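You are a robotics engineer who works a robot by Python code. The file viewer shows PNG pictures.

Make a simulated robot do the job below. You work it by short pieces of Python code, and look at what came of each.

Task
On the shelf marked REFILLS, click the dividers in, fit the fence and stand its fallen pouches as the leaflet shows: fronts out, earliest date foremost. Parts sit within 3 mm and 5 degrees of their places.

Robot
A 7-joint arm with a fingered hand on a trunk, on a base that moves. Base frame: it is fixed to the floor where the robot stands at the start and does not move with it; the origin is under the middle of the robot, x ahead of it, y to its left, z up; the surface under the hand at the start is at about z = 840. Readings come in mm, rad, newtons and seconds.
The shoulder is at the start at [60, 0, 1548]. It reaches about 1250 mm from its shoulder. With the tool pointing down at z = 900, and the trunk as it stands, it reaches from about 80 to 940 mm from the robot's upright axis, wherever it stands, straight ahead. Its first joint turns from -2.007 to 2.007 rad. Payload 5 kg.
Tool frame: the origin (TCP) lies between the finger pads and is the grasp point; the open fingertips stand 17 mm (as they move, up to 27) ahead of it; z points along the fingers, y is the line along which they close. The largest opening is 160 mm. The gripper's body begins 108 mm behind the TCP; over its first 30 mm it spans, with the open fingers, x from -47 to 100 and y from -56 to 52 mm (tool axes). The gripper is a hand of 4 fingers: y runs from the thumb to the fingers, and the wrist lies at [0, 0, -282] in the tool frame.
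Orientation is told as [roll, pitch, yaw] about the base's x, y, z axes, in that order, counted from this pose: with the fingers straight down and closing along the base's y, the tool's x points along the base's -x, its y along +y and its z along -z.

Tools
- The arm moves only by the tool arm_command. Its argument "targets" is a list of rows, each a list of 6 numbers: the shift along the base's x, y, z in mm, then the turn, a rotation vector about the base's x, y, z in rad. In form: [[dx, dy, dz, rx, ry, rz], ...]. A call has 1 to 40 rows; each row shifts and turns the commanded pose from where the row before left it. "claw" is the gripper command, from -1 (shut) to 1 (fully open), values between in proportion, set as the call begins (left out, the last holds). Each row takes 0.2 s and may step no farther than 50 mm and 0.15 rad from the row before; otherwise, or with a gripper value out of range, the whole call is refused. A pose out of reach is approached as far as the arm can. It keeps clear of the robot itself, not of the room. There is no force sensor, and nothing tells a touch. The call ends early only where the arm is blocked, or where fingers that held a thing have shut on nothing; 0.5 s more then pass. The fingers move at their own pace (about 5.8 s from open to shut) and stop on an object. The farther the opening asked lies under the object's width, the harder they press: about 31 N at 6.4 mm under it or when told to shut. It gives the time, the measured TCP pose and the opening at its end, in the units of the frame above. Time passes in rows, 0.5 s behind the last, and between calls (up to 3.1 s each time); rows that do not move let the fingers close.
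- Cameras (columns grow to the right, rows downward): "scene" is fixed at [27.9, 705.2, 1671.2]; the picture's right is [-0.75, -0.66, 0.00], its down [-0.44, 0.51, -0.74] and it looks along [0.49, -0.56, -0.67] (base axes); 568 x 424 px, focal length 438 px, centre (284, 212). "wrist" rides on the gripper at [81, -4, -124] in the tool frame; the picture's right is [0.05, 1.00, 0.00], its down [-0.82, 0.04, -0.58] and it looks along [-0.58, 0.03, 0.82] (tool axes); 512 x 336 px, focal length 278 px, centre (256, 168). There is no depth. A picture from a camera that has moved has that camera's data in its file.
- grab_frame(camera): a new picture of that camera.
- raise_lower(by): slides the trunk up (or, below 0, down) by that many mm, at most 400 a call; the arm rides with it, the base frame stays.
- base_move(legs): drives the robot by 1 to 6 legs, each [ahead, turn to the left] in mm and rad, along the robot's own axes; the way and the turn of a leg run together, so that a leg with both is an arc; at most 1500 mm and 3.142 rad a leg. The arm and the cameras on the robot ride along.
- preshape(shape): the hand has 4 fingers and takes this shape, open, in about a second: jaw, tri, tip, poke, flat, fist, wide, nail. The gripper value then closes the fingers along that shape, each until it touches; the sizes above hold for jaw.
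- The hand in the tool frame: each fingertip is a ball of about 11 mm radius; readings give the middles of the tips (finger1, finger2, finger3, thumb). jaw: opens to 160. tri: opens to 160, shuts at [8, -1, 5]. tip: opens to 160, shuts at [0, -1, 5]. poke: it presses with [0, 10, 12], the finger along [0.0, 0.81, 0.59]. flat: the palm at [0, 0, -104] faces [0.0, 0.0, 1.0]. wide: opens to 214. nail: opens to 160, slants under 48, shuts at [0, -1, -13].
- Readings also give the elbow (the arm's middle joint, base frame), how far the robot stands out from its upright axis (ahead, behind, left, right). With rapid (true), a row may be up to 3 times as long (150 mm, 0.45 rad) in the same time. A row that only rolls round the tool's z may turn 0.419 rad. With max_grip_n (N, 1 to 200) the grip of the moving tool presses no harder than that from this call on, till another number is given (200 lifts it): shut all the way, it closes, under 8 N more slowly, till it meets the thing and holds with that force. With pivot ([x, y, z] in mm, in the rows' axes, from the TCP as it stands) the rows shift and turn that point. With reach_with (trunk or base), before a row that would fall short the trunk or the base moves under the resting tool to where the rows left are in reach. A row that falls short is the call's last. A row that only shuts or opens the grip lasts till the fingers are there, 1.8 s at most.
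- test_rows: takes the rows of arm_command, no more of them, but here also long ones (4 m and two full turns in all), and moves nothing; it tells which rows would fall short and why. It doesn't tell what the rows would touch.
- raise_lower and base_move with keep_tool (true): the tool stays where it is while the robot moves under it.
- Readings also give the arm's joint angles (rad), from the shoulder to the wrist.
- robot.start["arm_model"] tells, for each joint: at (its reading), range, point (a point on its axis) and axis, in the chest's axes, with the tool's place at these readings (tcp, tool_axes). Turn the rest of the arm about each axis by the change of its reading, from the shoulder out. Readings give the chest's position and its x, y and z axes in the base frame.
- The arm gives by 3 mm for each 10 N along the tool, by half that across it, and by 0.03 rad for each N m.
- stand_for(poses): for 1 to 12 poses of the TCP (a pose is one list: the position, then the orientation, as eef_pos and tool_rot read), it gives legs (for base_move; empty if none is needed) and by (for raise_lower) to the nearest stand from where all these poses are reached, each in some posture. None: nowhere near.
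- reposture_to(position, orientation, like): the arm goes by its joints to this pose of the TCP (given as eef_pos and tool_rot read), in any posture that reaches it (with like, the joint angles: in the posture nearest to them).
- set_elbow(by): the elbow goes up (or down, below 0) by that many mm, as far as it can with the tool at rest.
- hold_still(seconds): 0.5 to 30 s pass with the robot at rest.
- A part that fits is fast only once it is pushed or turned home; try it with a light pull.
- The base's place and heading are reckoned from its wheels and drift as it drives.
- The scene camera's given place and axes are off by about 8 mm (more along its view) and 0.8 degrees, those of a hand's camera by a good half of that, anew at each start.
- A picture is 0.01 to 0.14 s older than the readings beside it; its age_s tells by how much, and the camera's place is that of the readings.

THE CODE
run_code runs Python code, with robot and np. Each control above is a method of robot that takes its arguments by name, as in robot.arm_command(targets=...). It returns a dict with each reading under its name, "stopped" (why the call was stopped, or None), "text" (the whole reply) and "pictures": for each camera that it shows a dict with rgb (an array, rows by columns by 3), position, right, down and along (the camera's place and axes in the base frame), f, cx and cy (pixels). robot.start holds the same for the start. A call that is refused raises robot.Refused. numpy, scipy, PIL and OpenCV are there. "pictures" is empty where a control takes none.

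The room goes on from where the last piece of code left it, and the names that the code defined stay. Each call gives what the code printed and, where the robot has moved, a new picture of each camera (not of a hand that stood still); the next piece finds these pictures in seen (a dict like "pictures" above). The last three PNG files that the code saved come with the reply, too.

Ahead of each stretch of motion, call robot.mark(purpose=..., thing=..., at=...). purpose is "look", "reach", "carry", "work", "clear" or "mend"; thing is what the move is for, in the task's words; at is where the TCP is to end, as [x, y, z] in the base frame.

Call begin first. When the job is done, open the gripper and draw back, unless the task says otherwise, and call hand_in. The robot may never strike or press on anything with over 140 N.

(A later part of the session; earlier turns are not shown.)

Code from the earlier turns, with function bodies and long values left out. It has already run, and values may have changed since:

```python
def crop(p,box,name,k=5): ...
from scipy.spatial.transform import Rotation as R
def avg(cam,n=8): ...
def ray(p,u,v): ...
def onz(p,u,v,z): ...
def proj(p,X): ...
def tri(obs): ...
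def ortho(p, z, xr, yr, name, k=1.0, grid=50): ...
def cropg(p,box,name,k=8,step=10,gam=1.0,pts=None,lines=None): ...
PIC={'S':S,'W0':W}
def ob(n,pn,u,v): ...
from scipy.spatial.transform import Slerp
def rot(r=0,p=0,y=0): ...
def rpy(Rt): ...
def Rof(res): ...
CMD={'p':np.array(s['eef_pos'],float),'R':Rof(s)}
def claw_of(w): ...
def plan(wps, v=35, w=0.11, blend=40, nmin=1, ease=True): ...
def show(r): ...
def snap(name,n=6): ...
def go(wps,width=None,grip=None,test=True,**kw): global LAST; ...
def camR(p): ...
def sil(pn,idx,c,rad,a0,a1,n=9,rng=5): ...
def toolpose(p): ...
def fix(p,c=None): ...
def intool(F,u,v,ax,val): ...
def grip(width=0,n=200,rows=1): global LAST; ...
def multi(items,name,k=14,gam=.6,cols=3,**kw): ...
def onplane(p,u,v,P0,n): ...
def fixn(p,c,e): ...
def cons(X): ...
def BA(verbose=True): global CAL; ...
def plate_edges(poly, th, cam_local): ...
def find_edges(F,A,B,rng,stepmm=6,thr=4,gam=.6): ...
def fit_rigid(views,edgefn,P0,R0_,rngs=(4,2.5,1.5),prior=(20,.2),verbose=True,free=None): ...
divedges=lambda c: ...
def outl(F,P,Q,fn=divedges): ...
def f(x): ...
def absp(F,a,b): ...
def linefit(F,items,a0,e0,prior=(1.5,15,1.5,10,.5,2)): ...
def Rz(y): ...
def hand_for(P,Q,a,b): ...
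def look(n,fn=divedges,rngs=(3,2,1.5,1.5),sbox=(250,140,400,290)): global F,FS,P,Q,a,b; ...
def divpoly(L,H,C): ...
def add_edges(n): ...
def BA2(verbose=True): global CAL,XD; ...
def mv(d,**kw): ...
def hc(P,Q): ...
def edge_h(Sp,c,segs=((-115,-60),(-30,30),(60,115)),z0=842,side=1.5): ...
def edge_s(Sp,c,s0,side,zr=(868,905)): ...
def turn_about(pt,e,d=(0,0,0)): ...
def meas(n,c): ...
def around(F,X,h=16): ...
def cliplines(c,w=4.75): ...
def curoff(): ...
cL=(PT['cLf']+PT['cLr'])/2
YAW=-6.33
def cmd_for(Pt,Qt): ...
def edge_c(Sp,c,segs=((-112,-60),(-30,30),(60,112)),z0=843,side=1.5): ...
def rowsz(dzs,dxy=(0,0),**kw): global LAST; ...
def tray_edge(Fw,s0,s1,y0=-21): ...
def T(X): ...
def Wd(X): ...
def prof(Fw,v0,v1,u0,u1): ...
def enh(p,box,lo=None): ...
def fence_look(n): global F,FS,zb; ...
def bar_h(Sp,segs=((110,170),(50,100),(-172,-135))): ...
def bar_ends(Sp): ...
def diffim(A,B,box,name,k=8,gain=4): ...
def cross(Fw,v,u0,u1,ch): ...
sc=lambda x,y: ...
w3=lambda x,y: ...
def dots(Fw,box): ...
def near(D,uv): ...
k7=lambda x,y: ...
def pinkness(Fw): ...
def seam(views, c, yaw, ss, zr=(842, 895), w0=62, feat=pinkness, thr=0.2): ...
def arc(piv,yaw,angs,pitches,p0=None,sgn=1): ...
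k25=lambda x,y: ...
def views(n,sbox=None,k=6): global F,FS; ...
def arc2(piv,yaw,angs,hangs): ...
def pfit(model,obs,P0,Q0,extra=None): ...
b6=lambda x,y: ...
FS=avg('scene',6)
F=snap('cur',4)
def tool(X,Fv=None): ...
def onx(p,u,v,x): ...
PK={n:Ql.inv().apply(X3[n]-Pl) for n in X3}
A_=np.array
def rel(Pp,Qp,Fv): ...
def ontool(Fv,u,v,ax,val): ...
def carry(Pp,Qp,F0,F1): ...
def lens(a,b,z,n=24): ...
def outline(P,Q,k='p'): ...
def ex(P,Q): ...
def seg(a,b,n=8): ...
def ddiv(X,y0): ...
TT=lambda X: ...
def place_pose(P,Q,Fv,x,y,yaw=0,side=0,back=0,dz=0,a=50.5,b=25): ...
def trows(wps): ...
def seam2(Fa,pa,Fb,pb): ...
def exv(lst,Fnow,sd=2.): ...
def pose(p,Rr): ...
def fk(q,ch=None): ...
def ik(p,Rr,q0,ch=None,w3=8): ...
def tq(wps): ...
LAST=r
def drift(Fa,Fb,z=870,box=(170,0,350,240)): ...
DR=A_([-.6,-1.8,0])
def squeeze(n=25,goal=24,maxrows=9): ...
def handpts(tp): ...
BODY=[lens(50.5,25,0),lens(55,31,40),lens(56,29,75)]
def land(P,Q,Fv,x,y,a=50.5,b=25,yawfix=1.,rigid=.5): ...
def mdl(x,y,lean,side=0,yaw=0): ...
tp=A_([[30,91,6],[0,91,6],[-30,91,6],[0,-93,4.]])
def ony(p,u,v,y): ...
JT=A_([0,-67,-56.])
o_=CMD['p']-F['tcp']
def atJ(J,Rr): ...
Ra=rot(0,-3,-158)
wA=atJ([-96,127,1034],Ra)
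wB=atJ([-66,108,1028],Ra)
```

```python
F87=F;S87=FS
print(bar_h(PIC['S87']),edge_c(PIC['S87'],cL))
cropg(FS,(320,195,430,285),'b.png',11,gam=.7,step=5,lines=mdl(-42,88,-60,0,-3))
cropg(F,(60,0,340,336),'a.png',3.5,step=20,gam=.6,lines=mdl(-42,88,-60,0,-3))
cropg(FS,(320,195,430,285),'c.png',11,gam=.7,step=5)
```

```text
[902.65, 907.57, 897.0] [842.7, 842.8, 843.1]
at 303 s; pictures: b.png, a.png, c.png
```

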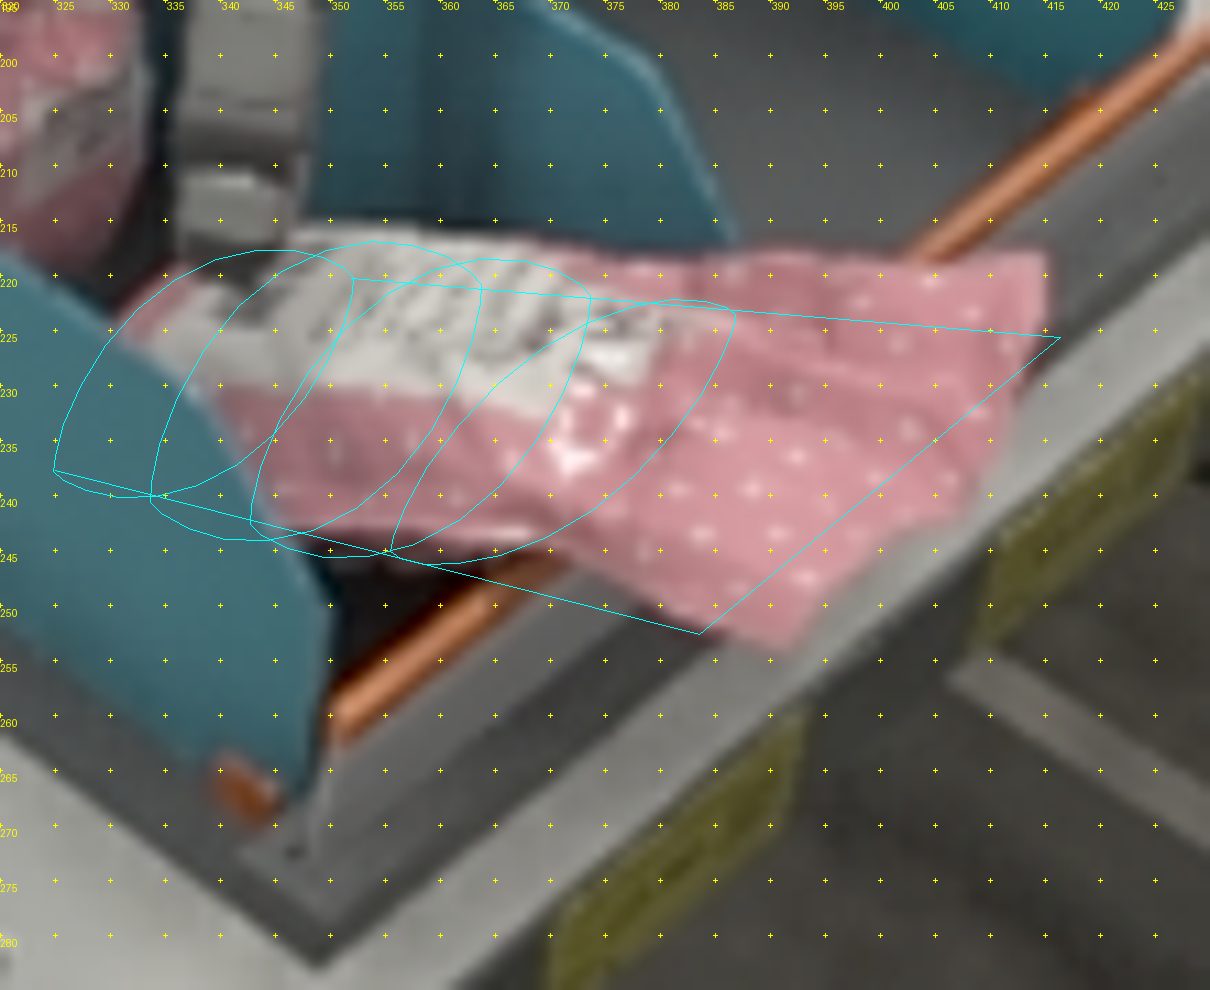

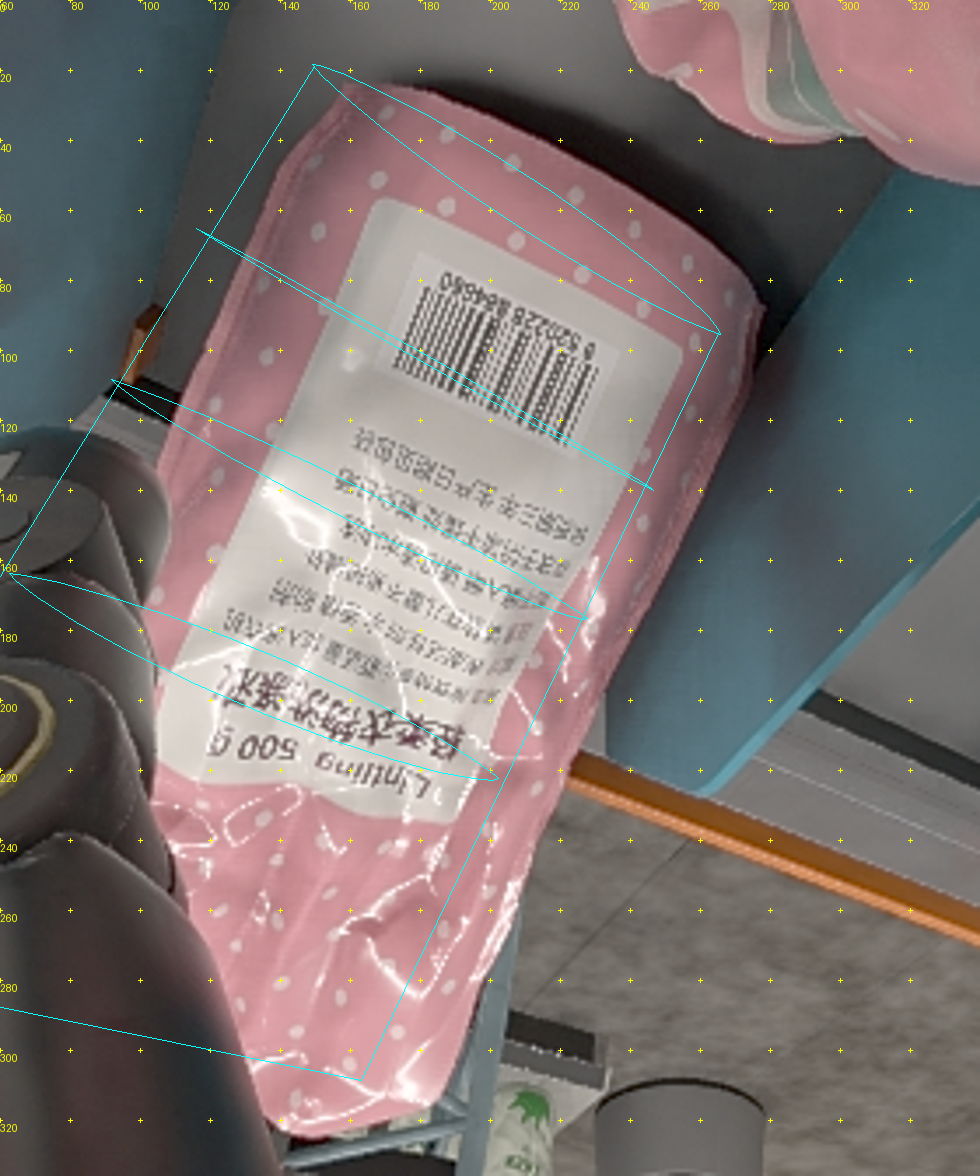

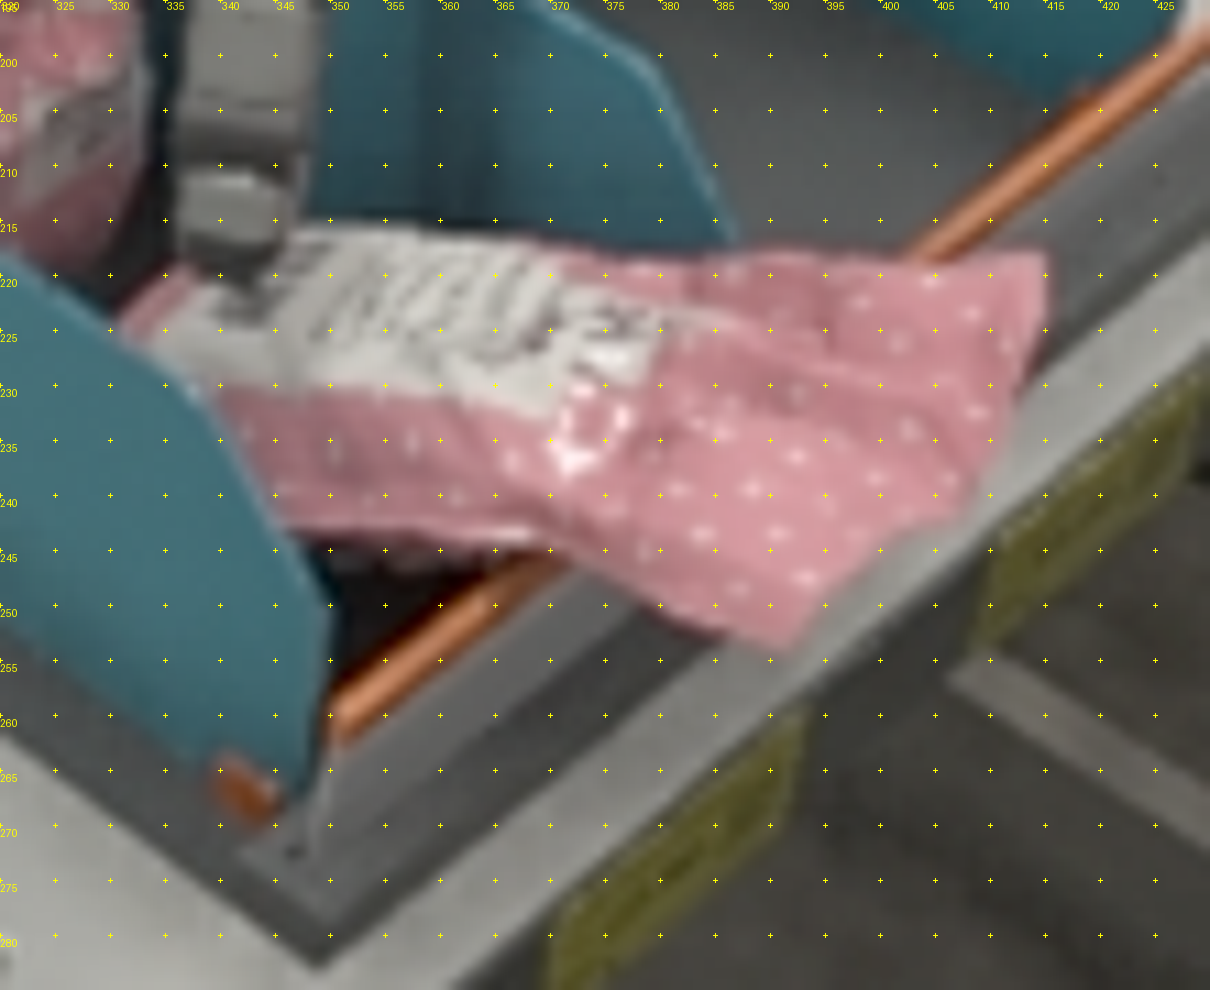

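```python
for n,a,b in [('CR',(185,314),(415.5,218)),('labL',(105,221),(376,233)),('labR',(190,234),(386,223.5)),('top',(146,325),(411.5,233))]:
    X,e=tri([(F,*a),(FS,*b)]);print(n,T(X),e)
print('TL',ony(FS,391,254.5,140),'mid',ony(FS,406,242,100))
print('BL',T(onz(F,158,24,866)),'BR',T(onz(F,278,87,866)))
for u,v in [(224,216),(300,247),(372,277)]: print('fence',T(onz(F,u,v,909)-DR))
Rp=Rz(YAW)*R.from_euler('y',-32,degrees=True)*Rz(-YAW)*rot(0,0,YAW-90)
print((Rz(-YAW)*Rp).as_matrix().T)
gp=Wd([-188,80,942])+DR;pre=gp-Rp.apply([0,0,95])
way=[(CMD['p']+[-25,0,60],None),(Wd([-170,70,1050]),Slerp([0,1],R.concatenate([CMD['R'],Rp]))(.7)),(pre,Rp),(gp,Rp)]
print(tq(way+[(Wd([-70,85,1010]),rot(0,0,YAW-90))]))
```

```text
CR [-208.74   18.8   973.2 ] [array([-0.4, -0.8]), array([ 0.2, -0.3])]
labL [-162.09  105.31  947.07] [array([1.7, 3. ]), array([-0.9,  0.6])]
labR [-152.79   46.24  935.94] [array([-1.3, -2.3]), array([ 0.7, -0.6])]
top [-228.97   51.73  972.75] [array([ -6.4, -12.1]), array([ 3.3, -3.9])]
TL [-231.71  140.    956.85] mid [-239.24  100.    973.21]
BL [-39.18 131.84 866.  ] BR [-33.06  33.22 866.  ]
fence [-148.05   20.25  909.  ]
fence [-149.21  -68.39  909.  ]
fence [-151.55 -174.34  909.  ]
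[[ 0.    1.    0.  ]
 [ 0.85  0.    0.53]
 [ 0.53  0.   -0.85]]
ok
at 303 s; pictures: scene, wrist
```

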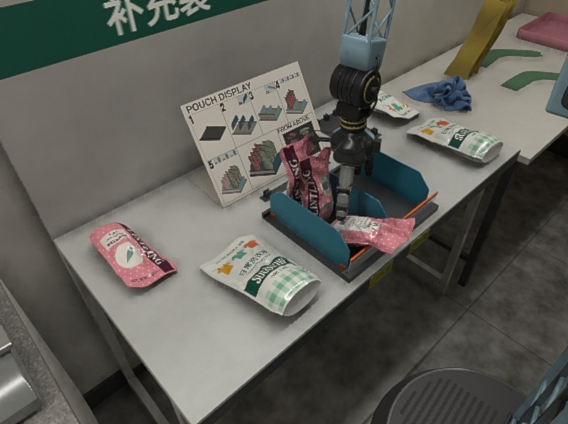

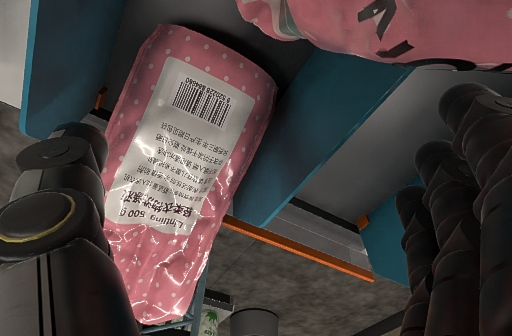

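```python
gp=Wd([-181,80,939])+DR;pre=gp-Rp.apply([0,5,95])
robot.mark(purpose="mend",thing="pink pouch 17 JUL 28",at=[float(x) for x in gp])
go([(CMD['p']+[-35,-3,45],None),(Wd([-130,60,1045]),Slerp([0,1],R.concatenate([CMD['R'],Rp]))(.35))],v=25,w=.12,blend=20)
go([(pre,Rp)],width=105,v=25,w=.11)
views('88')
```

```text
t 304.7 pos [371.7, -13.5, 1044.2] rpy [  10.89    1.89 -136.88] w 158.4 stop None
   cmd [ 372.84  -13.35 1045.  ] [  10.6     2.05 -136.73] q [0.426, 1.307, 0.401, 2.311, 0.661, -0.771, -0.082] elbow [432.5, -185.6, 1721.2] chest [-80.7, -2.3, 1630.6]
t 306.8 pos [268.6, 15.6, 1015.9] rpy [ 32.03  -0.17 -96.49] w 103.0 stop None
   cmd [ 269.51   16.37 1016.91] [ 32.    -0.   -96.33] q [0.188, 1.667, 0.162, 2.463, 0.093, -1.548, -0.166] elbow [464.9, -82.8, 1541.6] chest [-80.4, 0.2, 1629.7]
tcp [ 267.54   18.31 1013.88] [-238.15   79.86 1013.88] sd 1.5813332992154414
at 307 s; pictures: scene, wrist, b.png, a.png
```

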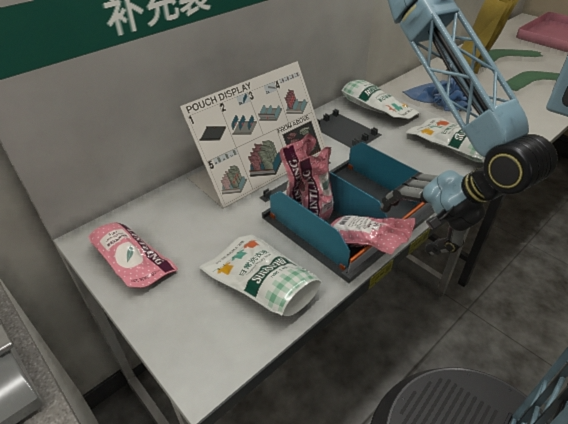

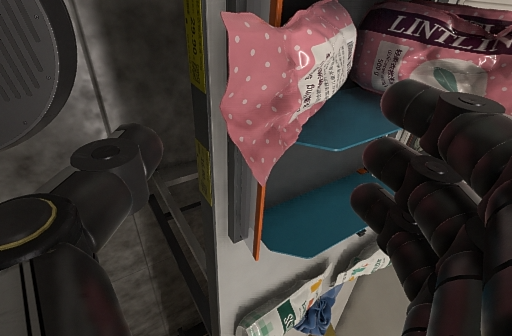

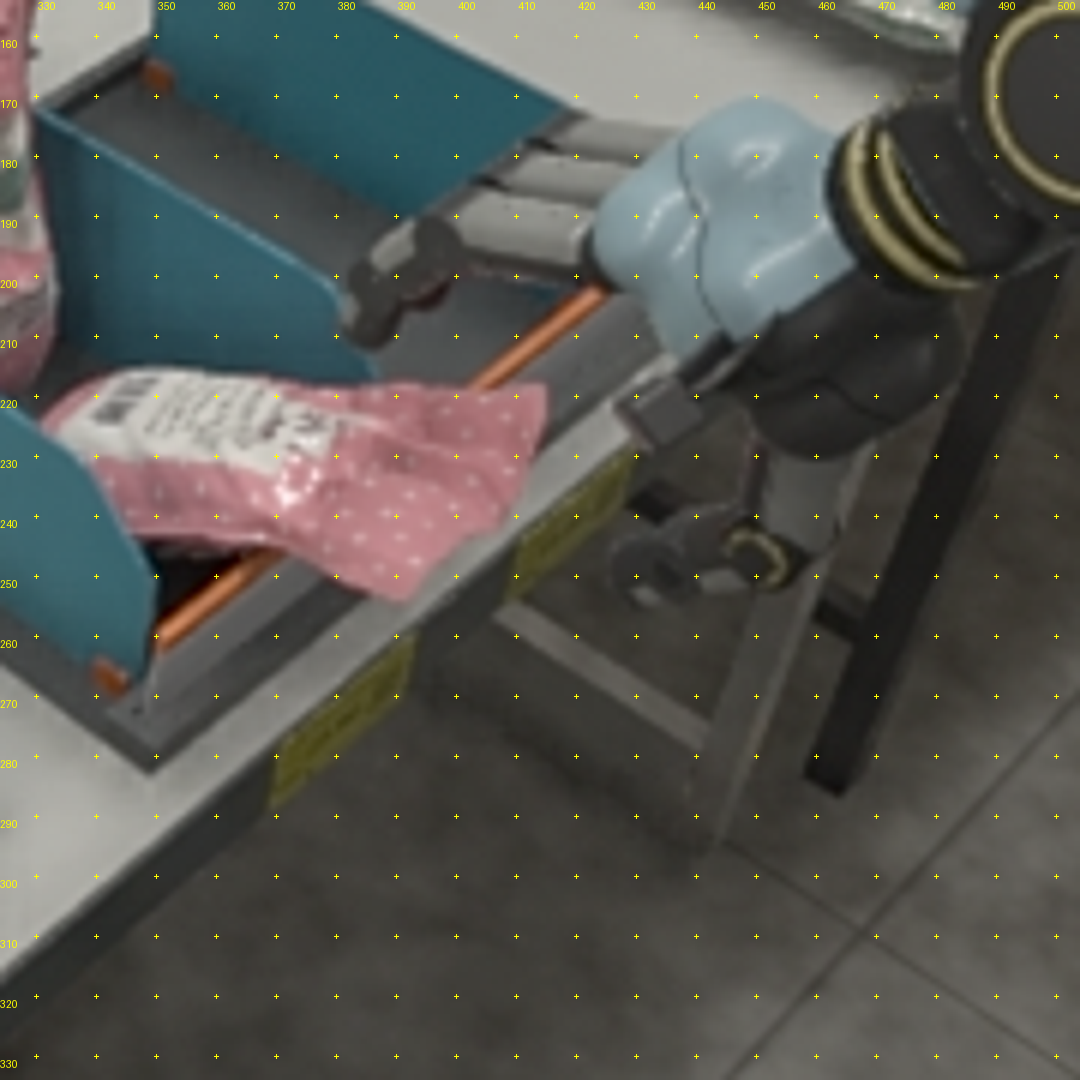

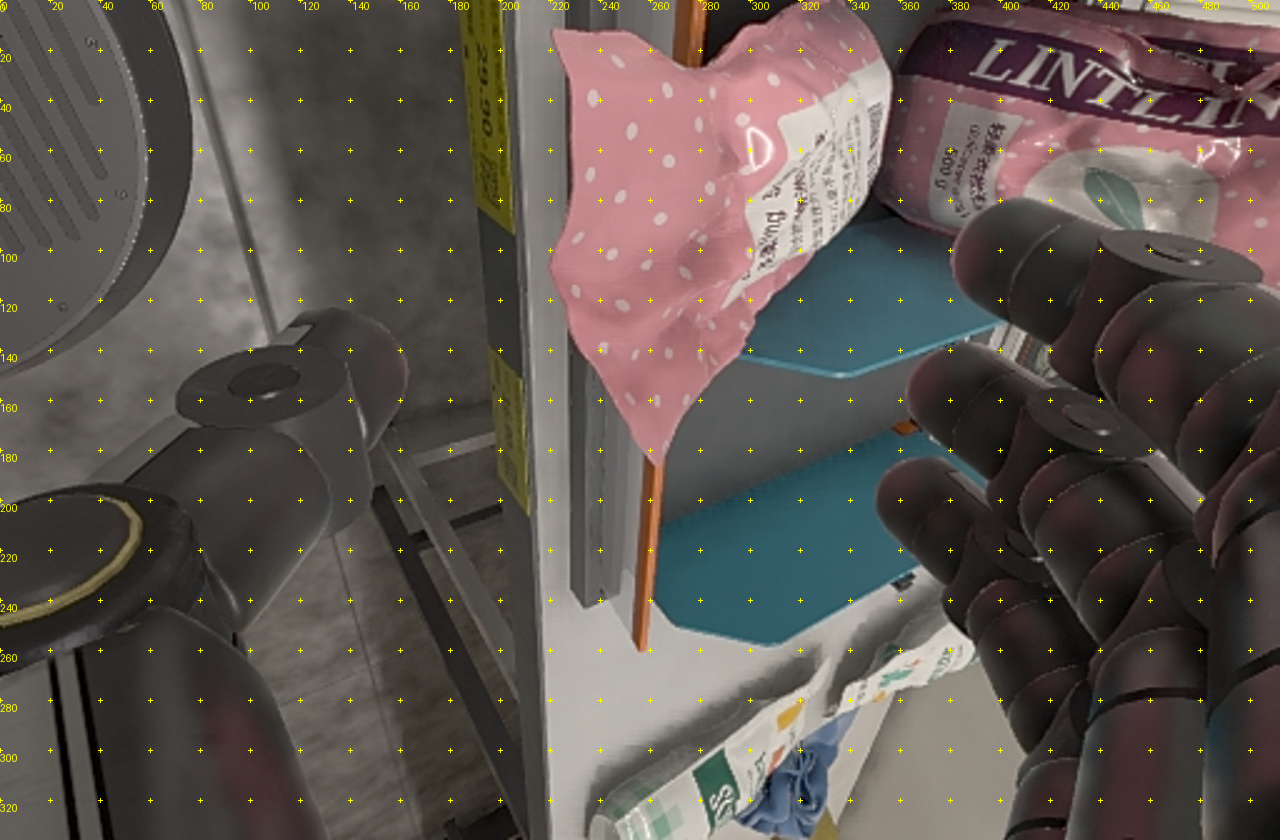

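```python
ok=True
for n,a,b in [('TL',(221,12),(391,254.5)),('mid',(220,106),(406,242)),('CR',(262,187),(415.5,218)),('labL',(297,85),(376,233))]:
    X,e=tri([(F,*a),(FS,*b)]);print(n,T(X),tool(X),e);ok&=tool(X)[1]>-45
assert ok
go([(gp-Rp.apply([0,4,20]),Rp),(gp+[1,0,2],Rp)],v=16)
w=squeeze(goal=20,maxrows=5)
Fb=fix(snap('W89b',1))
if w<26:
    RT=lambda a:Rz(YAW)*R.from_euler('y',-a,degrees=True)*Rz(-YAW)*rot(0,0,YAW-90)
    go([(Wd([-160,82,972])+DR,RT(28)),(Wd([-115,85,1008])+DR,RT(14)),(Wd([-80,88,1026])+DR,RT(0))],v=10,w=.06,blend=15)
print(LAST['fingertips'])
views('89');cropg(FS,(300,140,400,270),'b.png',9,gam=.6,step=5);cropg(Fb,(0,0,512,336),'c.png',2,step=20,gam=.7)
```

```text
TL [-230.72  137.05  953.02] [ 57.49 -25.9   55.27] [array([1.2, 0.2]), array([0.2, 0.2])]
mid [-233.17   84.82  955.96] [  5.25 -26.49  51.72] [array([2.3, 0.2]), array([0.4, 0.5])]
CR [-209.79   21.98  974.44] [-57.65   3.03  48.75] [array([0.3, 0.7]), array([-0.1,  0.2])]
labL [-147.4    78.6   923.96] [ -0.72  29.23 124.38] [array([-2.7, -2. ]), array([-0.1, -1.2])]
t 308.8 pos [325.4, 9.5, 937.4] rpy [ 31.97  -0.23 -96.54] w 103.7 stop None
   cmd [324.76  10.35 941.  ] [ 32.    -0.   -96.33] q [0.192, 1.695, 0.15, 2.25, 0.082, -1.365, -0.176] elbow [461.9, -82.2, 1524.6] chest [-81.0, -0.5, 1628.5]
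313.5 14.9 [27.  17.6  8.9 -7.4]
t 317.6 pos [423.8, 4.7, 1025.7] rpy [  0.23  -0.23 -96.37] w 1.5 stop None
   cmd [ 425.03    7.17 1026.  ] [  0.     0.   -96.33] q [0.068, 1.204, 0.079, 2.115, 0.403, -0.197, -0.323] elbow [460.4, -28.1, 1764.4] chest [-80.7, 0.3, 1627.2]
[[29.6, 17.4, 4.2], [0.5, 16.4, 7.0], [-29.9, 0.1, 5.5], [-0.1, -8.0, 2.4]]
tcp [ 423.38    6.85 1024.23] [ -82.     85.65 1024.23] sd 2.2735836178874753
at 319 s; pictures: scene, wrist, a.png, b.png, c.png
```

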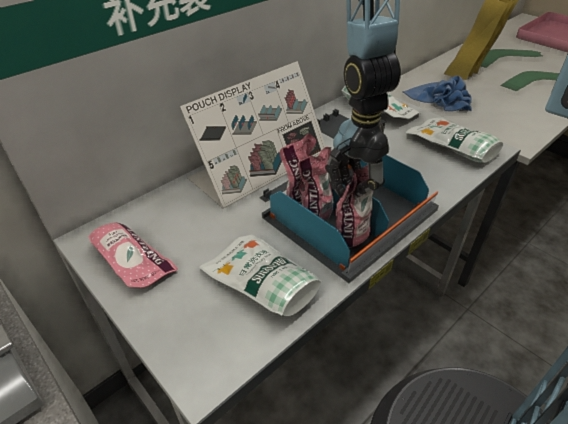

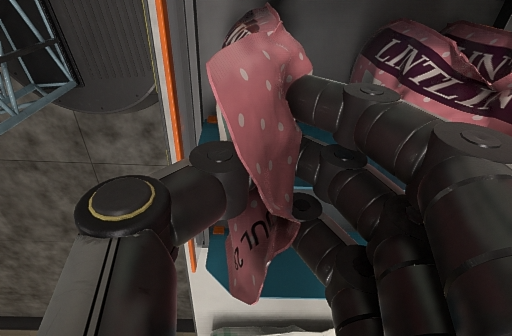

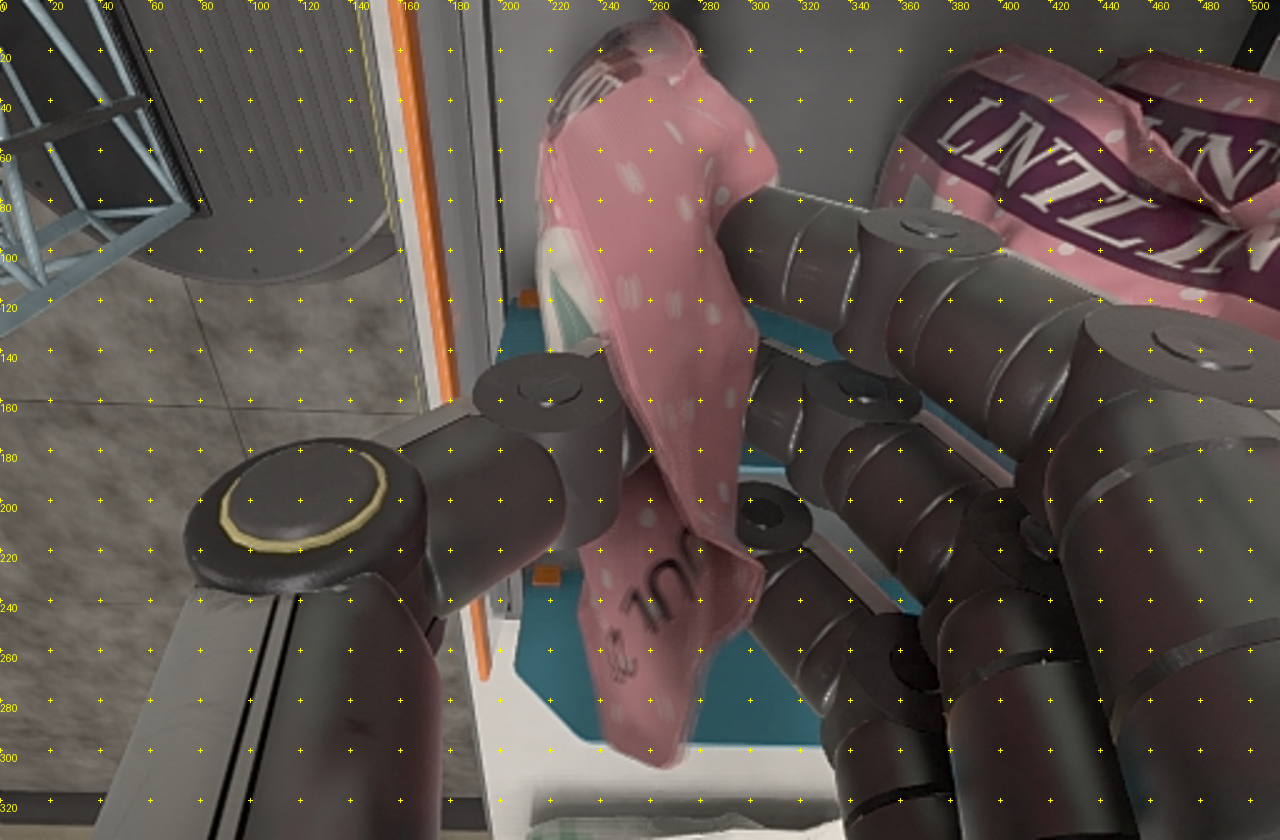

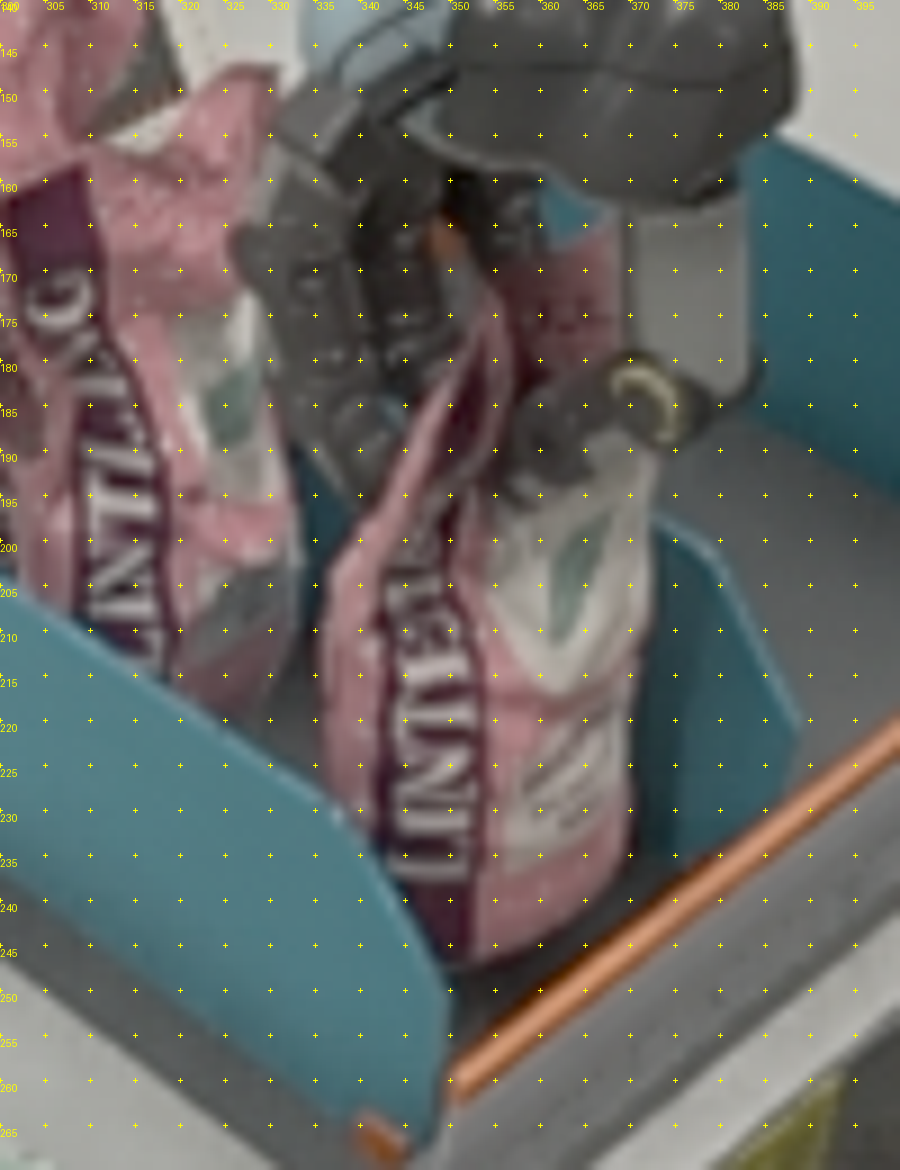

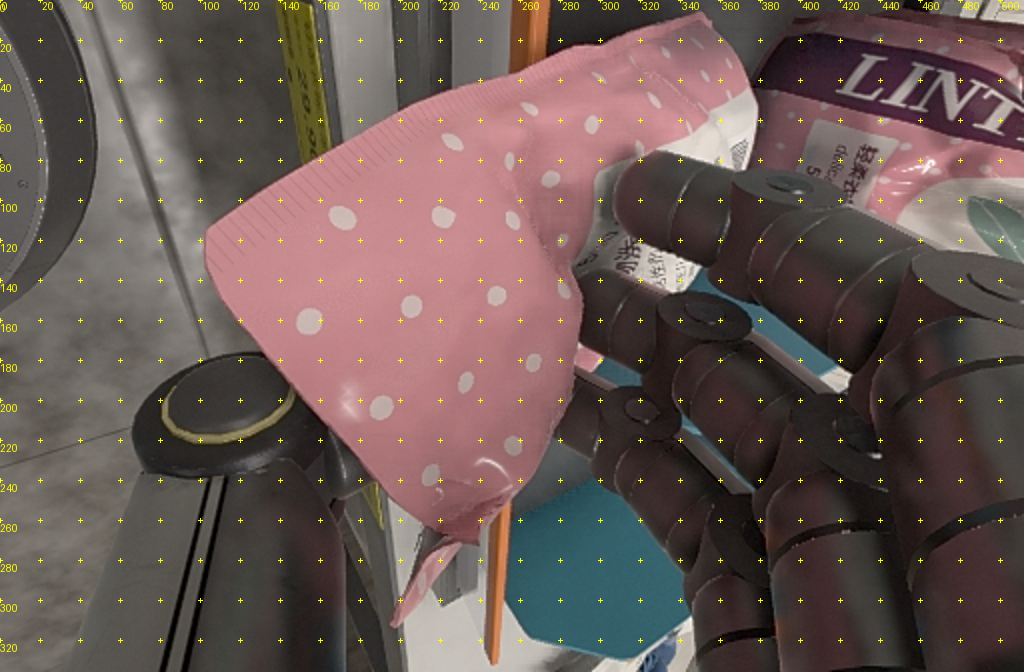

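```python
obs=[(FS,n,A_(uv),s) for n,uv,s in [('PBR',(352.7,245.7),1.5),('BR',(368.5,235),3),('LabBL',(356,236.3),2),('L1c',(352,237),2),('L1t',(344,237.5),2),('Nc',(352.5,220),3),('LabTL',(357,225),3)]]+[(F,'BL',A_((268,6)),2)]
P8,Q8=pfit(PK,obs,Wd([-80,88,865]),Rz(YAW),lambda P,Q:(P+Q.apply([0,0,160])-F['tcp']-[4,0,-4])/[8,8,12]);print('tilt',(Rz(-YAW)*Q8).as_euler('xyz',degrees=True),Q8.inv().apply(F['tcp']-P8));F89=F
cropg(FS,(300,140,400,270),'b.png',9,gam=.6,step=5,lines=[P8+Q8.apply(l) for l in BODY]);cropg(F,(160,0,400,200),'a.png',5,step=10,gam=.6,lines=[P8+Q8.apply(l) for l in BODY])
print(bar_h(PIC['S89']))
```

```text
pouch [413.01  10.87 862.5 ] T [-92.75  88.5  862.5 ] up [ 0.04 -0.04  1.  ] left [0.38 0.92 0.02] ZYZ [-41.87   3.01  19.46] res [-2.5  2.1  1.  -1.3  0.3 -1.8  0.5  0.8  1.2 -0.5 -0.3  0.8 -0.9 -1.4 -0.8  0.6 -1.  -0.2  0.2]
tilt [  1.     2.84 -16.06] [  3.11   3.07 162.05]
[899.67, 898.96, 897.23]
at 319 s; pictures: b.png, a.png
```

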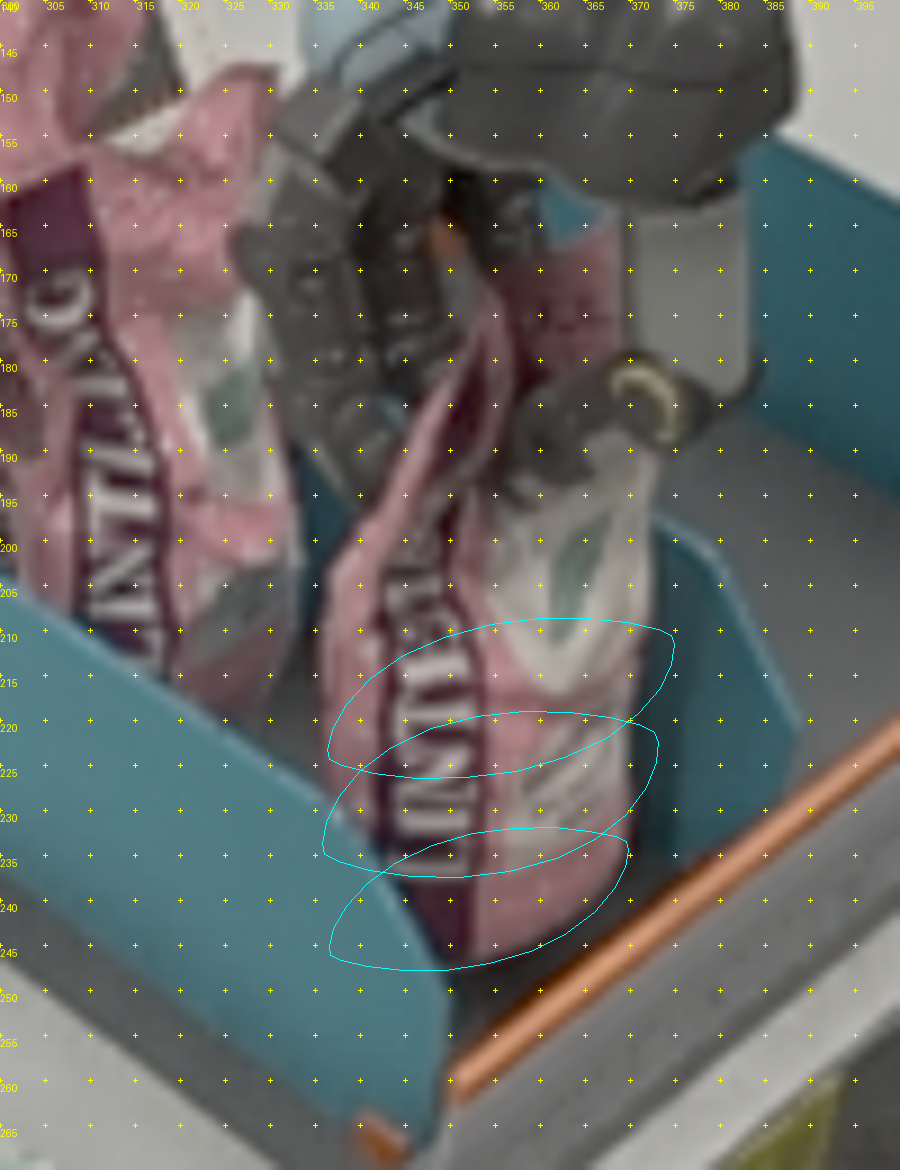

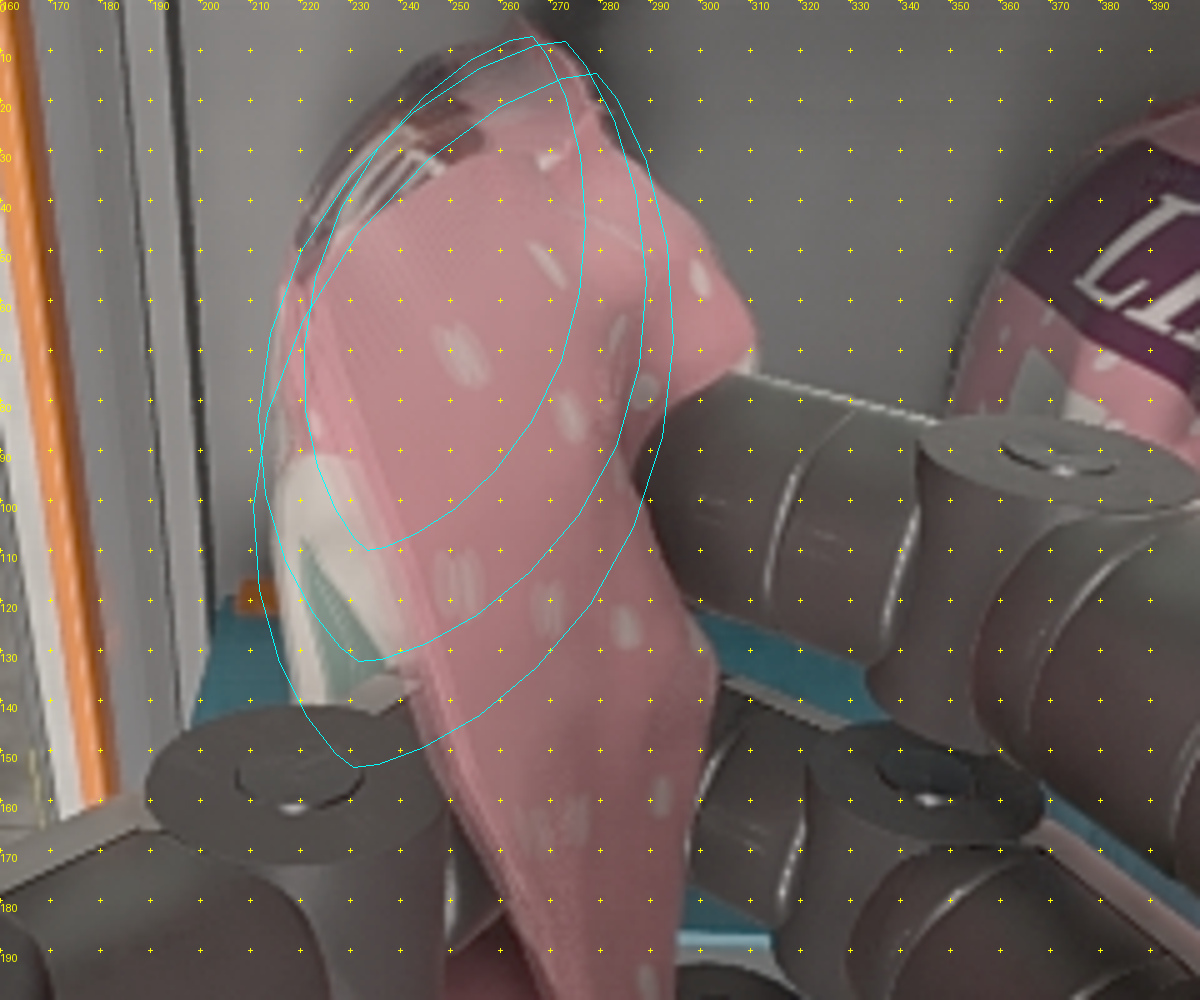

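```python
o_=CMD['p']-F['tcp'];Rs=Rz(7)*RT(13)
pt=Wd([-27,86,1002])+o_
robot.mark(purpose="mend",thing="pink pouch 17 JUL 28",at=[float(x) for x in pt])
go([(pt+[-3,0,17],Rs),(pt,Rs)],v=7,w=.04,blend=4)
Fa=fix(snap('W90a',1));Sa=fix(avg('scene',1))
mv((-1,0,0),width=36,nmin=5,ease=False);print(LAST['fingertips'])
views('90');cropg(FS,(290,140,390,250),'b.png',10,gam=.6,step=5,lines=mdl(-32,88,0)[:3]);cropg(F,(0,0,512,336),'a.png',2.5,step=20,gam=.6,lines=mdl(-32,88,0));cropg(Fa,(0,0,512,336),'c.png',2.5,step=20,gam=.6,lines=mdl(-32,88,0))
```

```text
t 321.7 pos [477.5, 0.1, 1004.5] rpy [ 13.41  -0.17 -89.38] w 0.0 stop None
   cmd [ 479.73    1.45 1003.77] [ 13.     0.   -89.33] q [0.161, 1.276, 0.15, 2.087, 0.255, -0.464, -0.386] elbow [465.7, -70.7, 1733.4] chest [-80.8, -0.5, 1627.4]
t 323.7 pos [479.0, -0.5, 1002.2] rpy [ 13.29  -0.06 -89.38] w 36.8 stop None
   cmd [ 478.73    1.56 1003.77] [ 13.     0.   -89.33] q [0.162, 1.281, 0.15, 2.086, 0.253, -0.468, -0.386] elbow [464.0, -74.5, 1730.4] chest [-80.3, -0.8, 1627.3]
[[30.1, 29.2, 7.1], [0.3, 29.5, 6.1], [-30.1, 28.3, 6.8], [-0.2, -31.4, 4.1]]
tcp [ 478.04    2.04 1002.75] [ -27.14   86.89 1002.75] sd 4.2395027162406675
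at 324 s; pictures: scene, wrist, b.png, a.png, c.png
```

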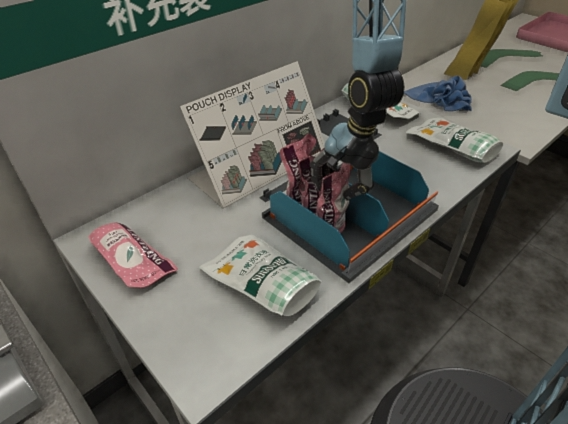

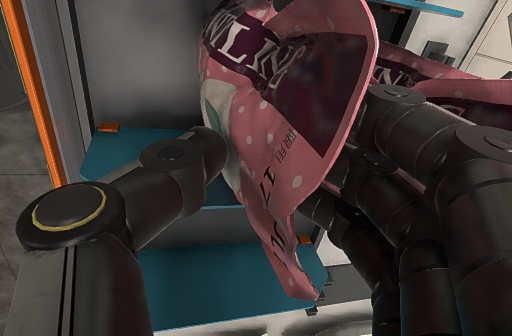

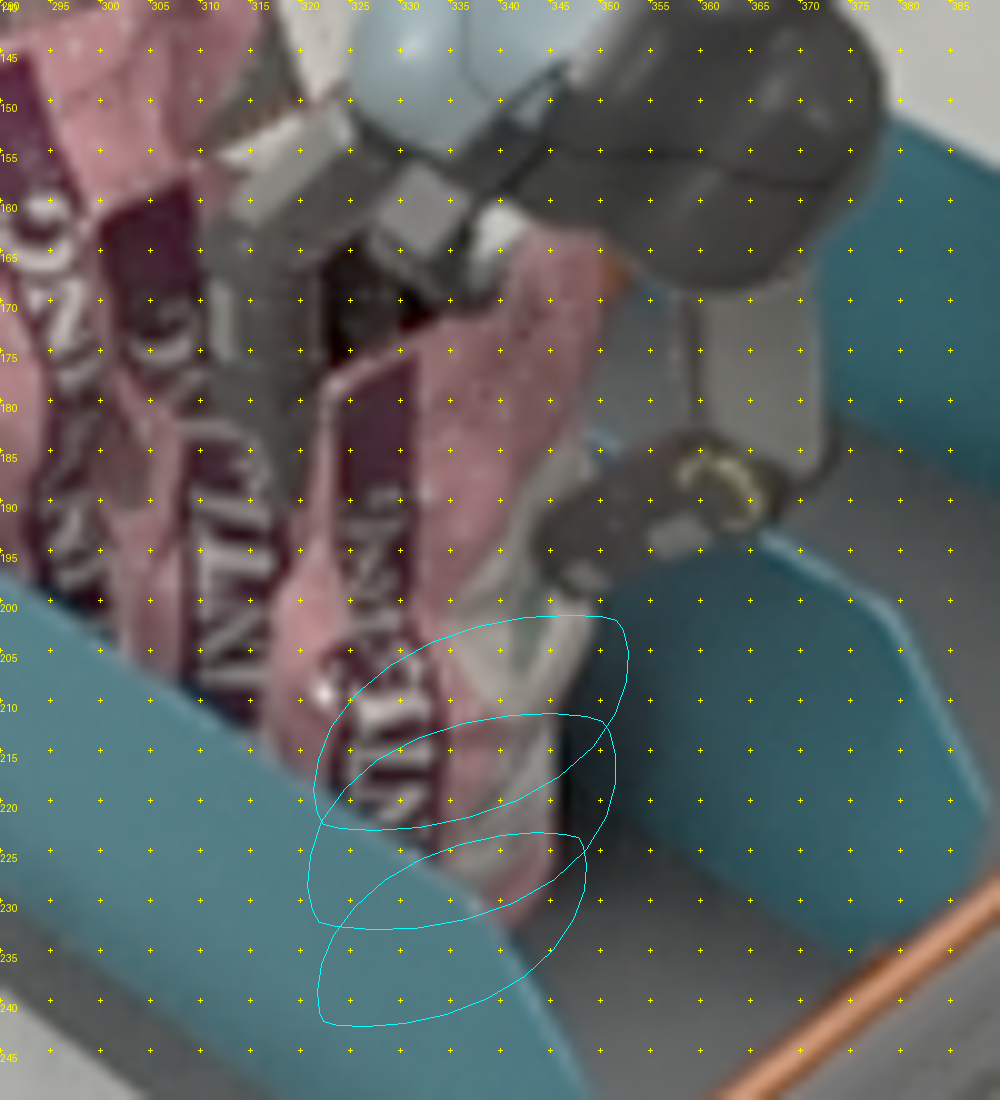

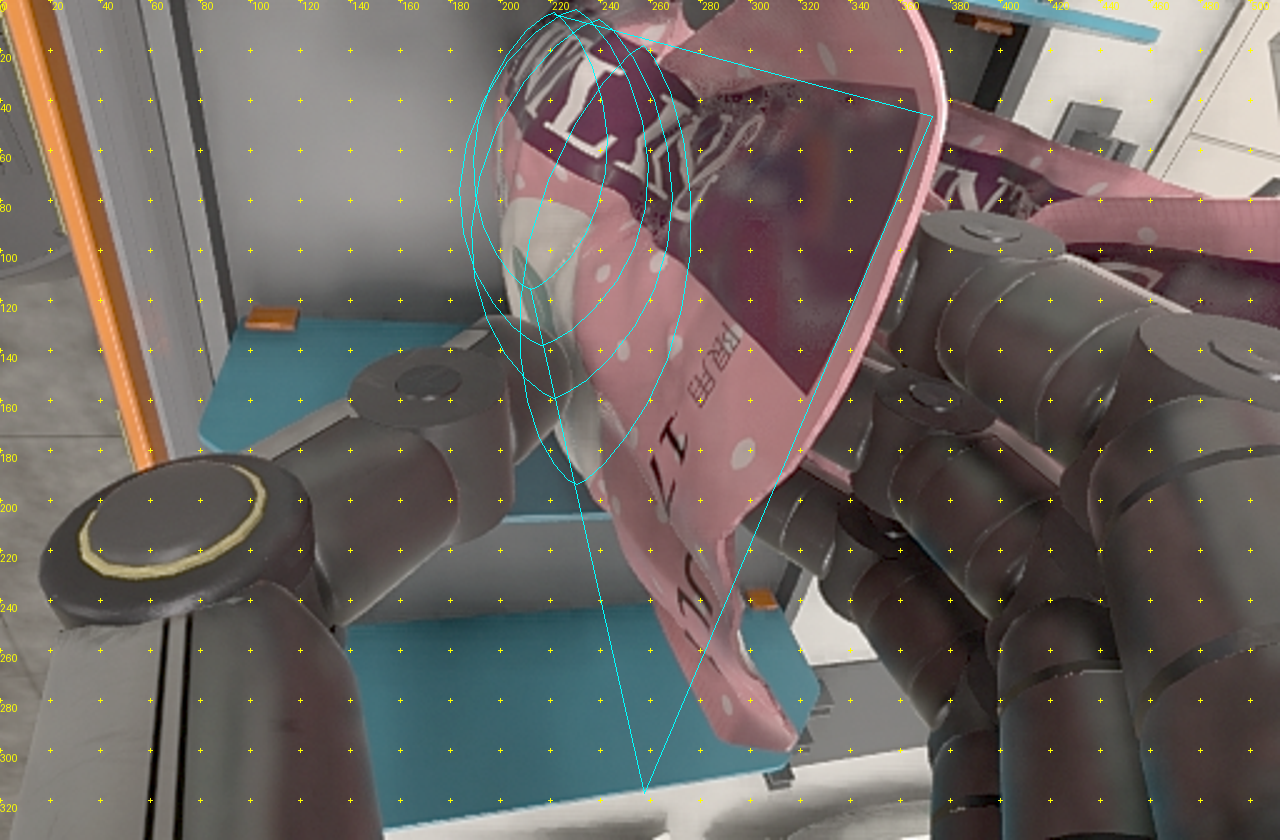

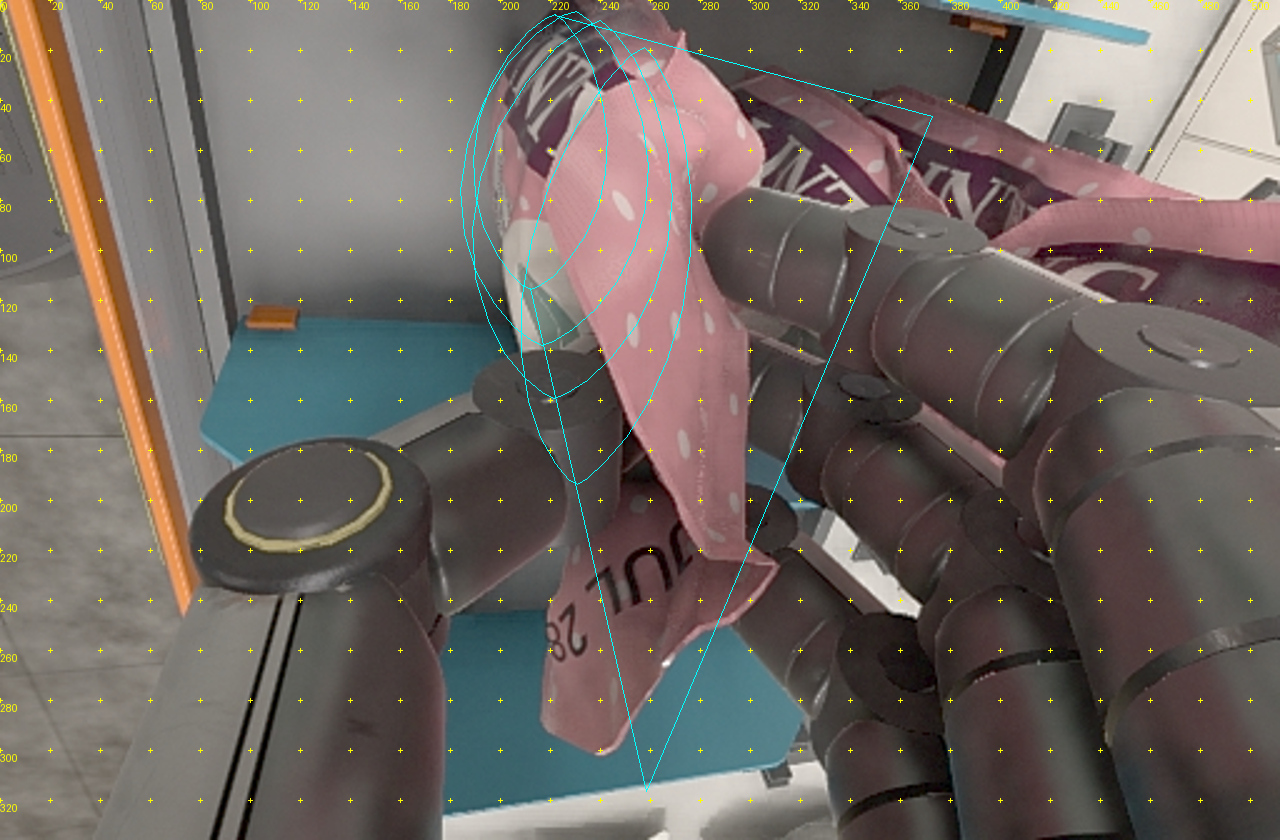

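```python
F90=F;S90=FS
mv((-9,0,-1),width=55,nmin=4,ease=False);print(LAST['fingertips'])
robot.hold_still(seconds=1)
views('91');cropg(FS,(290,140,390,250),'b.png',10,gam=.6,step=5,lines=mdl(-32,88,0)[:3]);cropg(F,(0,0,512,336),'a.png',2.5,step=20,gam=.6,lines=mdl(-32,88,0))
```

```text
t 324.9 pos [468.1, 0.4, 1000.2] rpy [ 13.29  -0.06 -89.38] w 54.8 stop None
   cmd [ 469.79    2.56 1002.77] [ 13.     0.   -89.33] q [0.168, 1.286, 0.154, 2.103, 0.246, -0.49, -0.38] elbow [468.2, -73.5, 1728.8] chest [-80.4, -0.9, 1627.3]
[[29.1, 37.2, 6.7], [0.1, 38.0, 5.6], [-30.2, 37.8, 6.1], [0.0, -40.0, 4.1]]
tcp [468.62   2.   999.67] [-36.49  85.81 999.67] sd 2.623567037417749
at 326 s; pictures: scene, wrist, b.png, a.png
```

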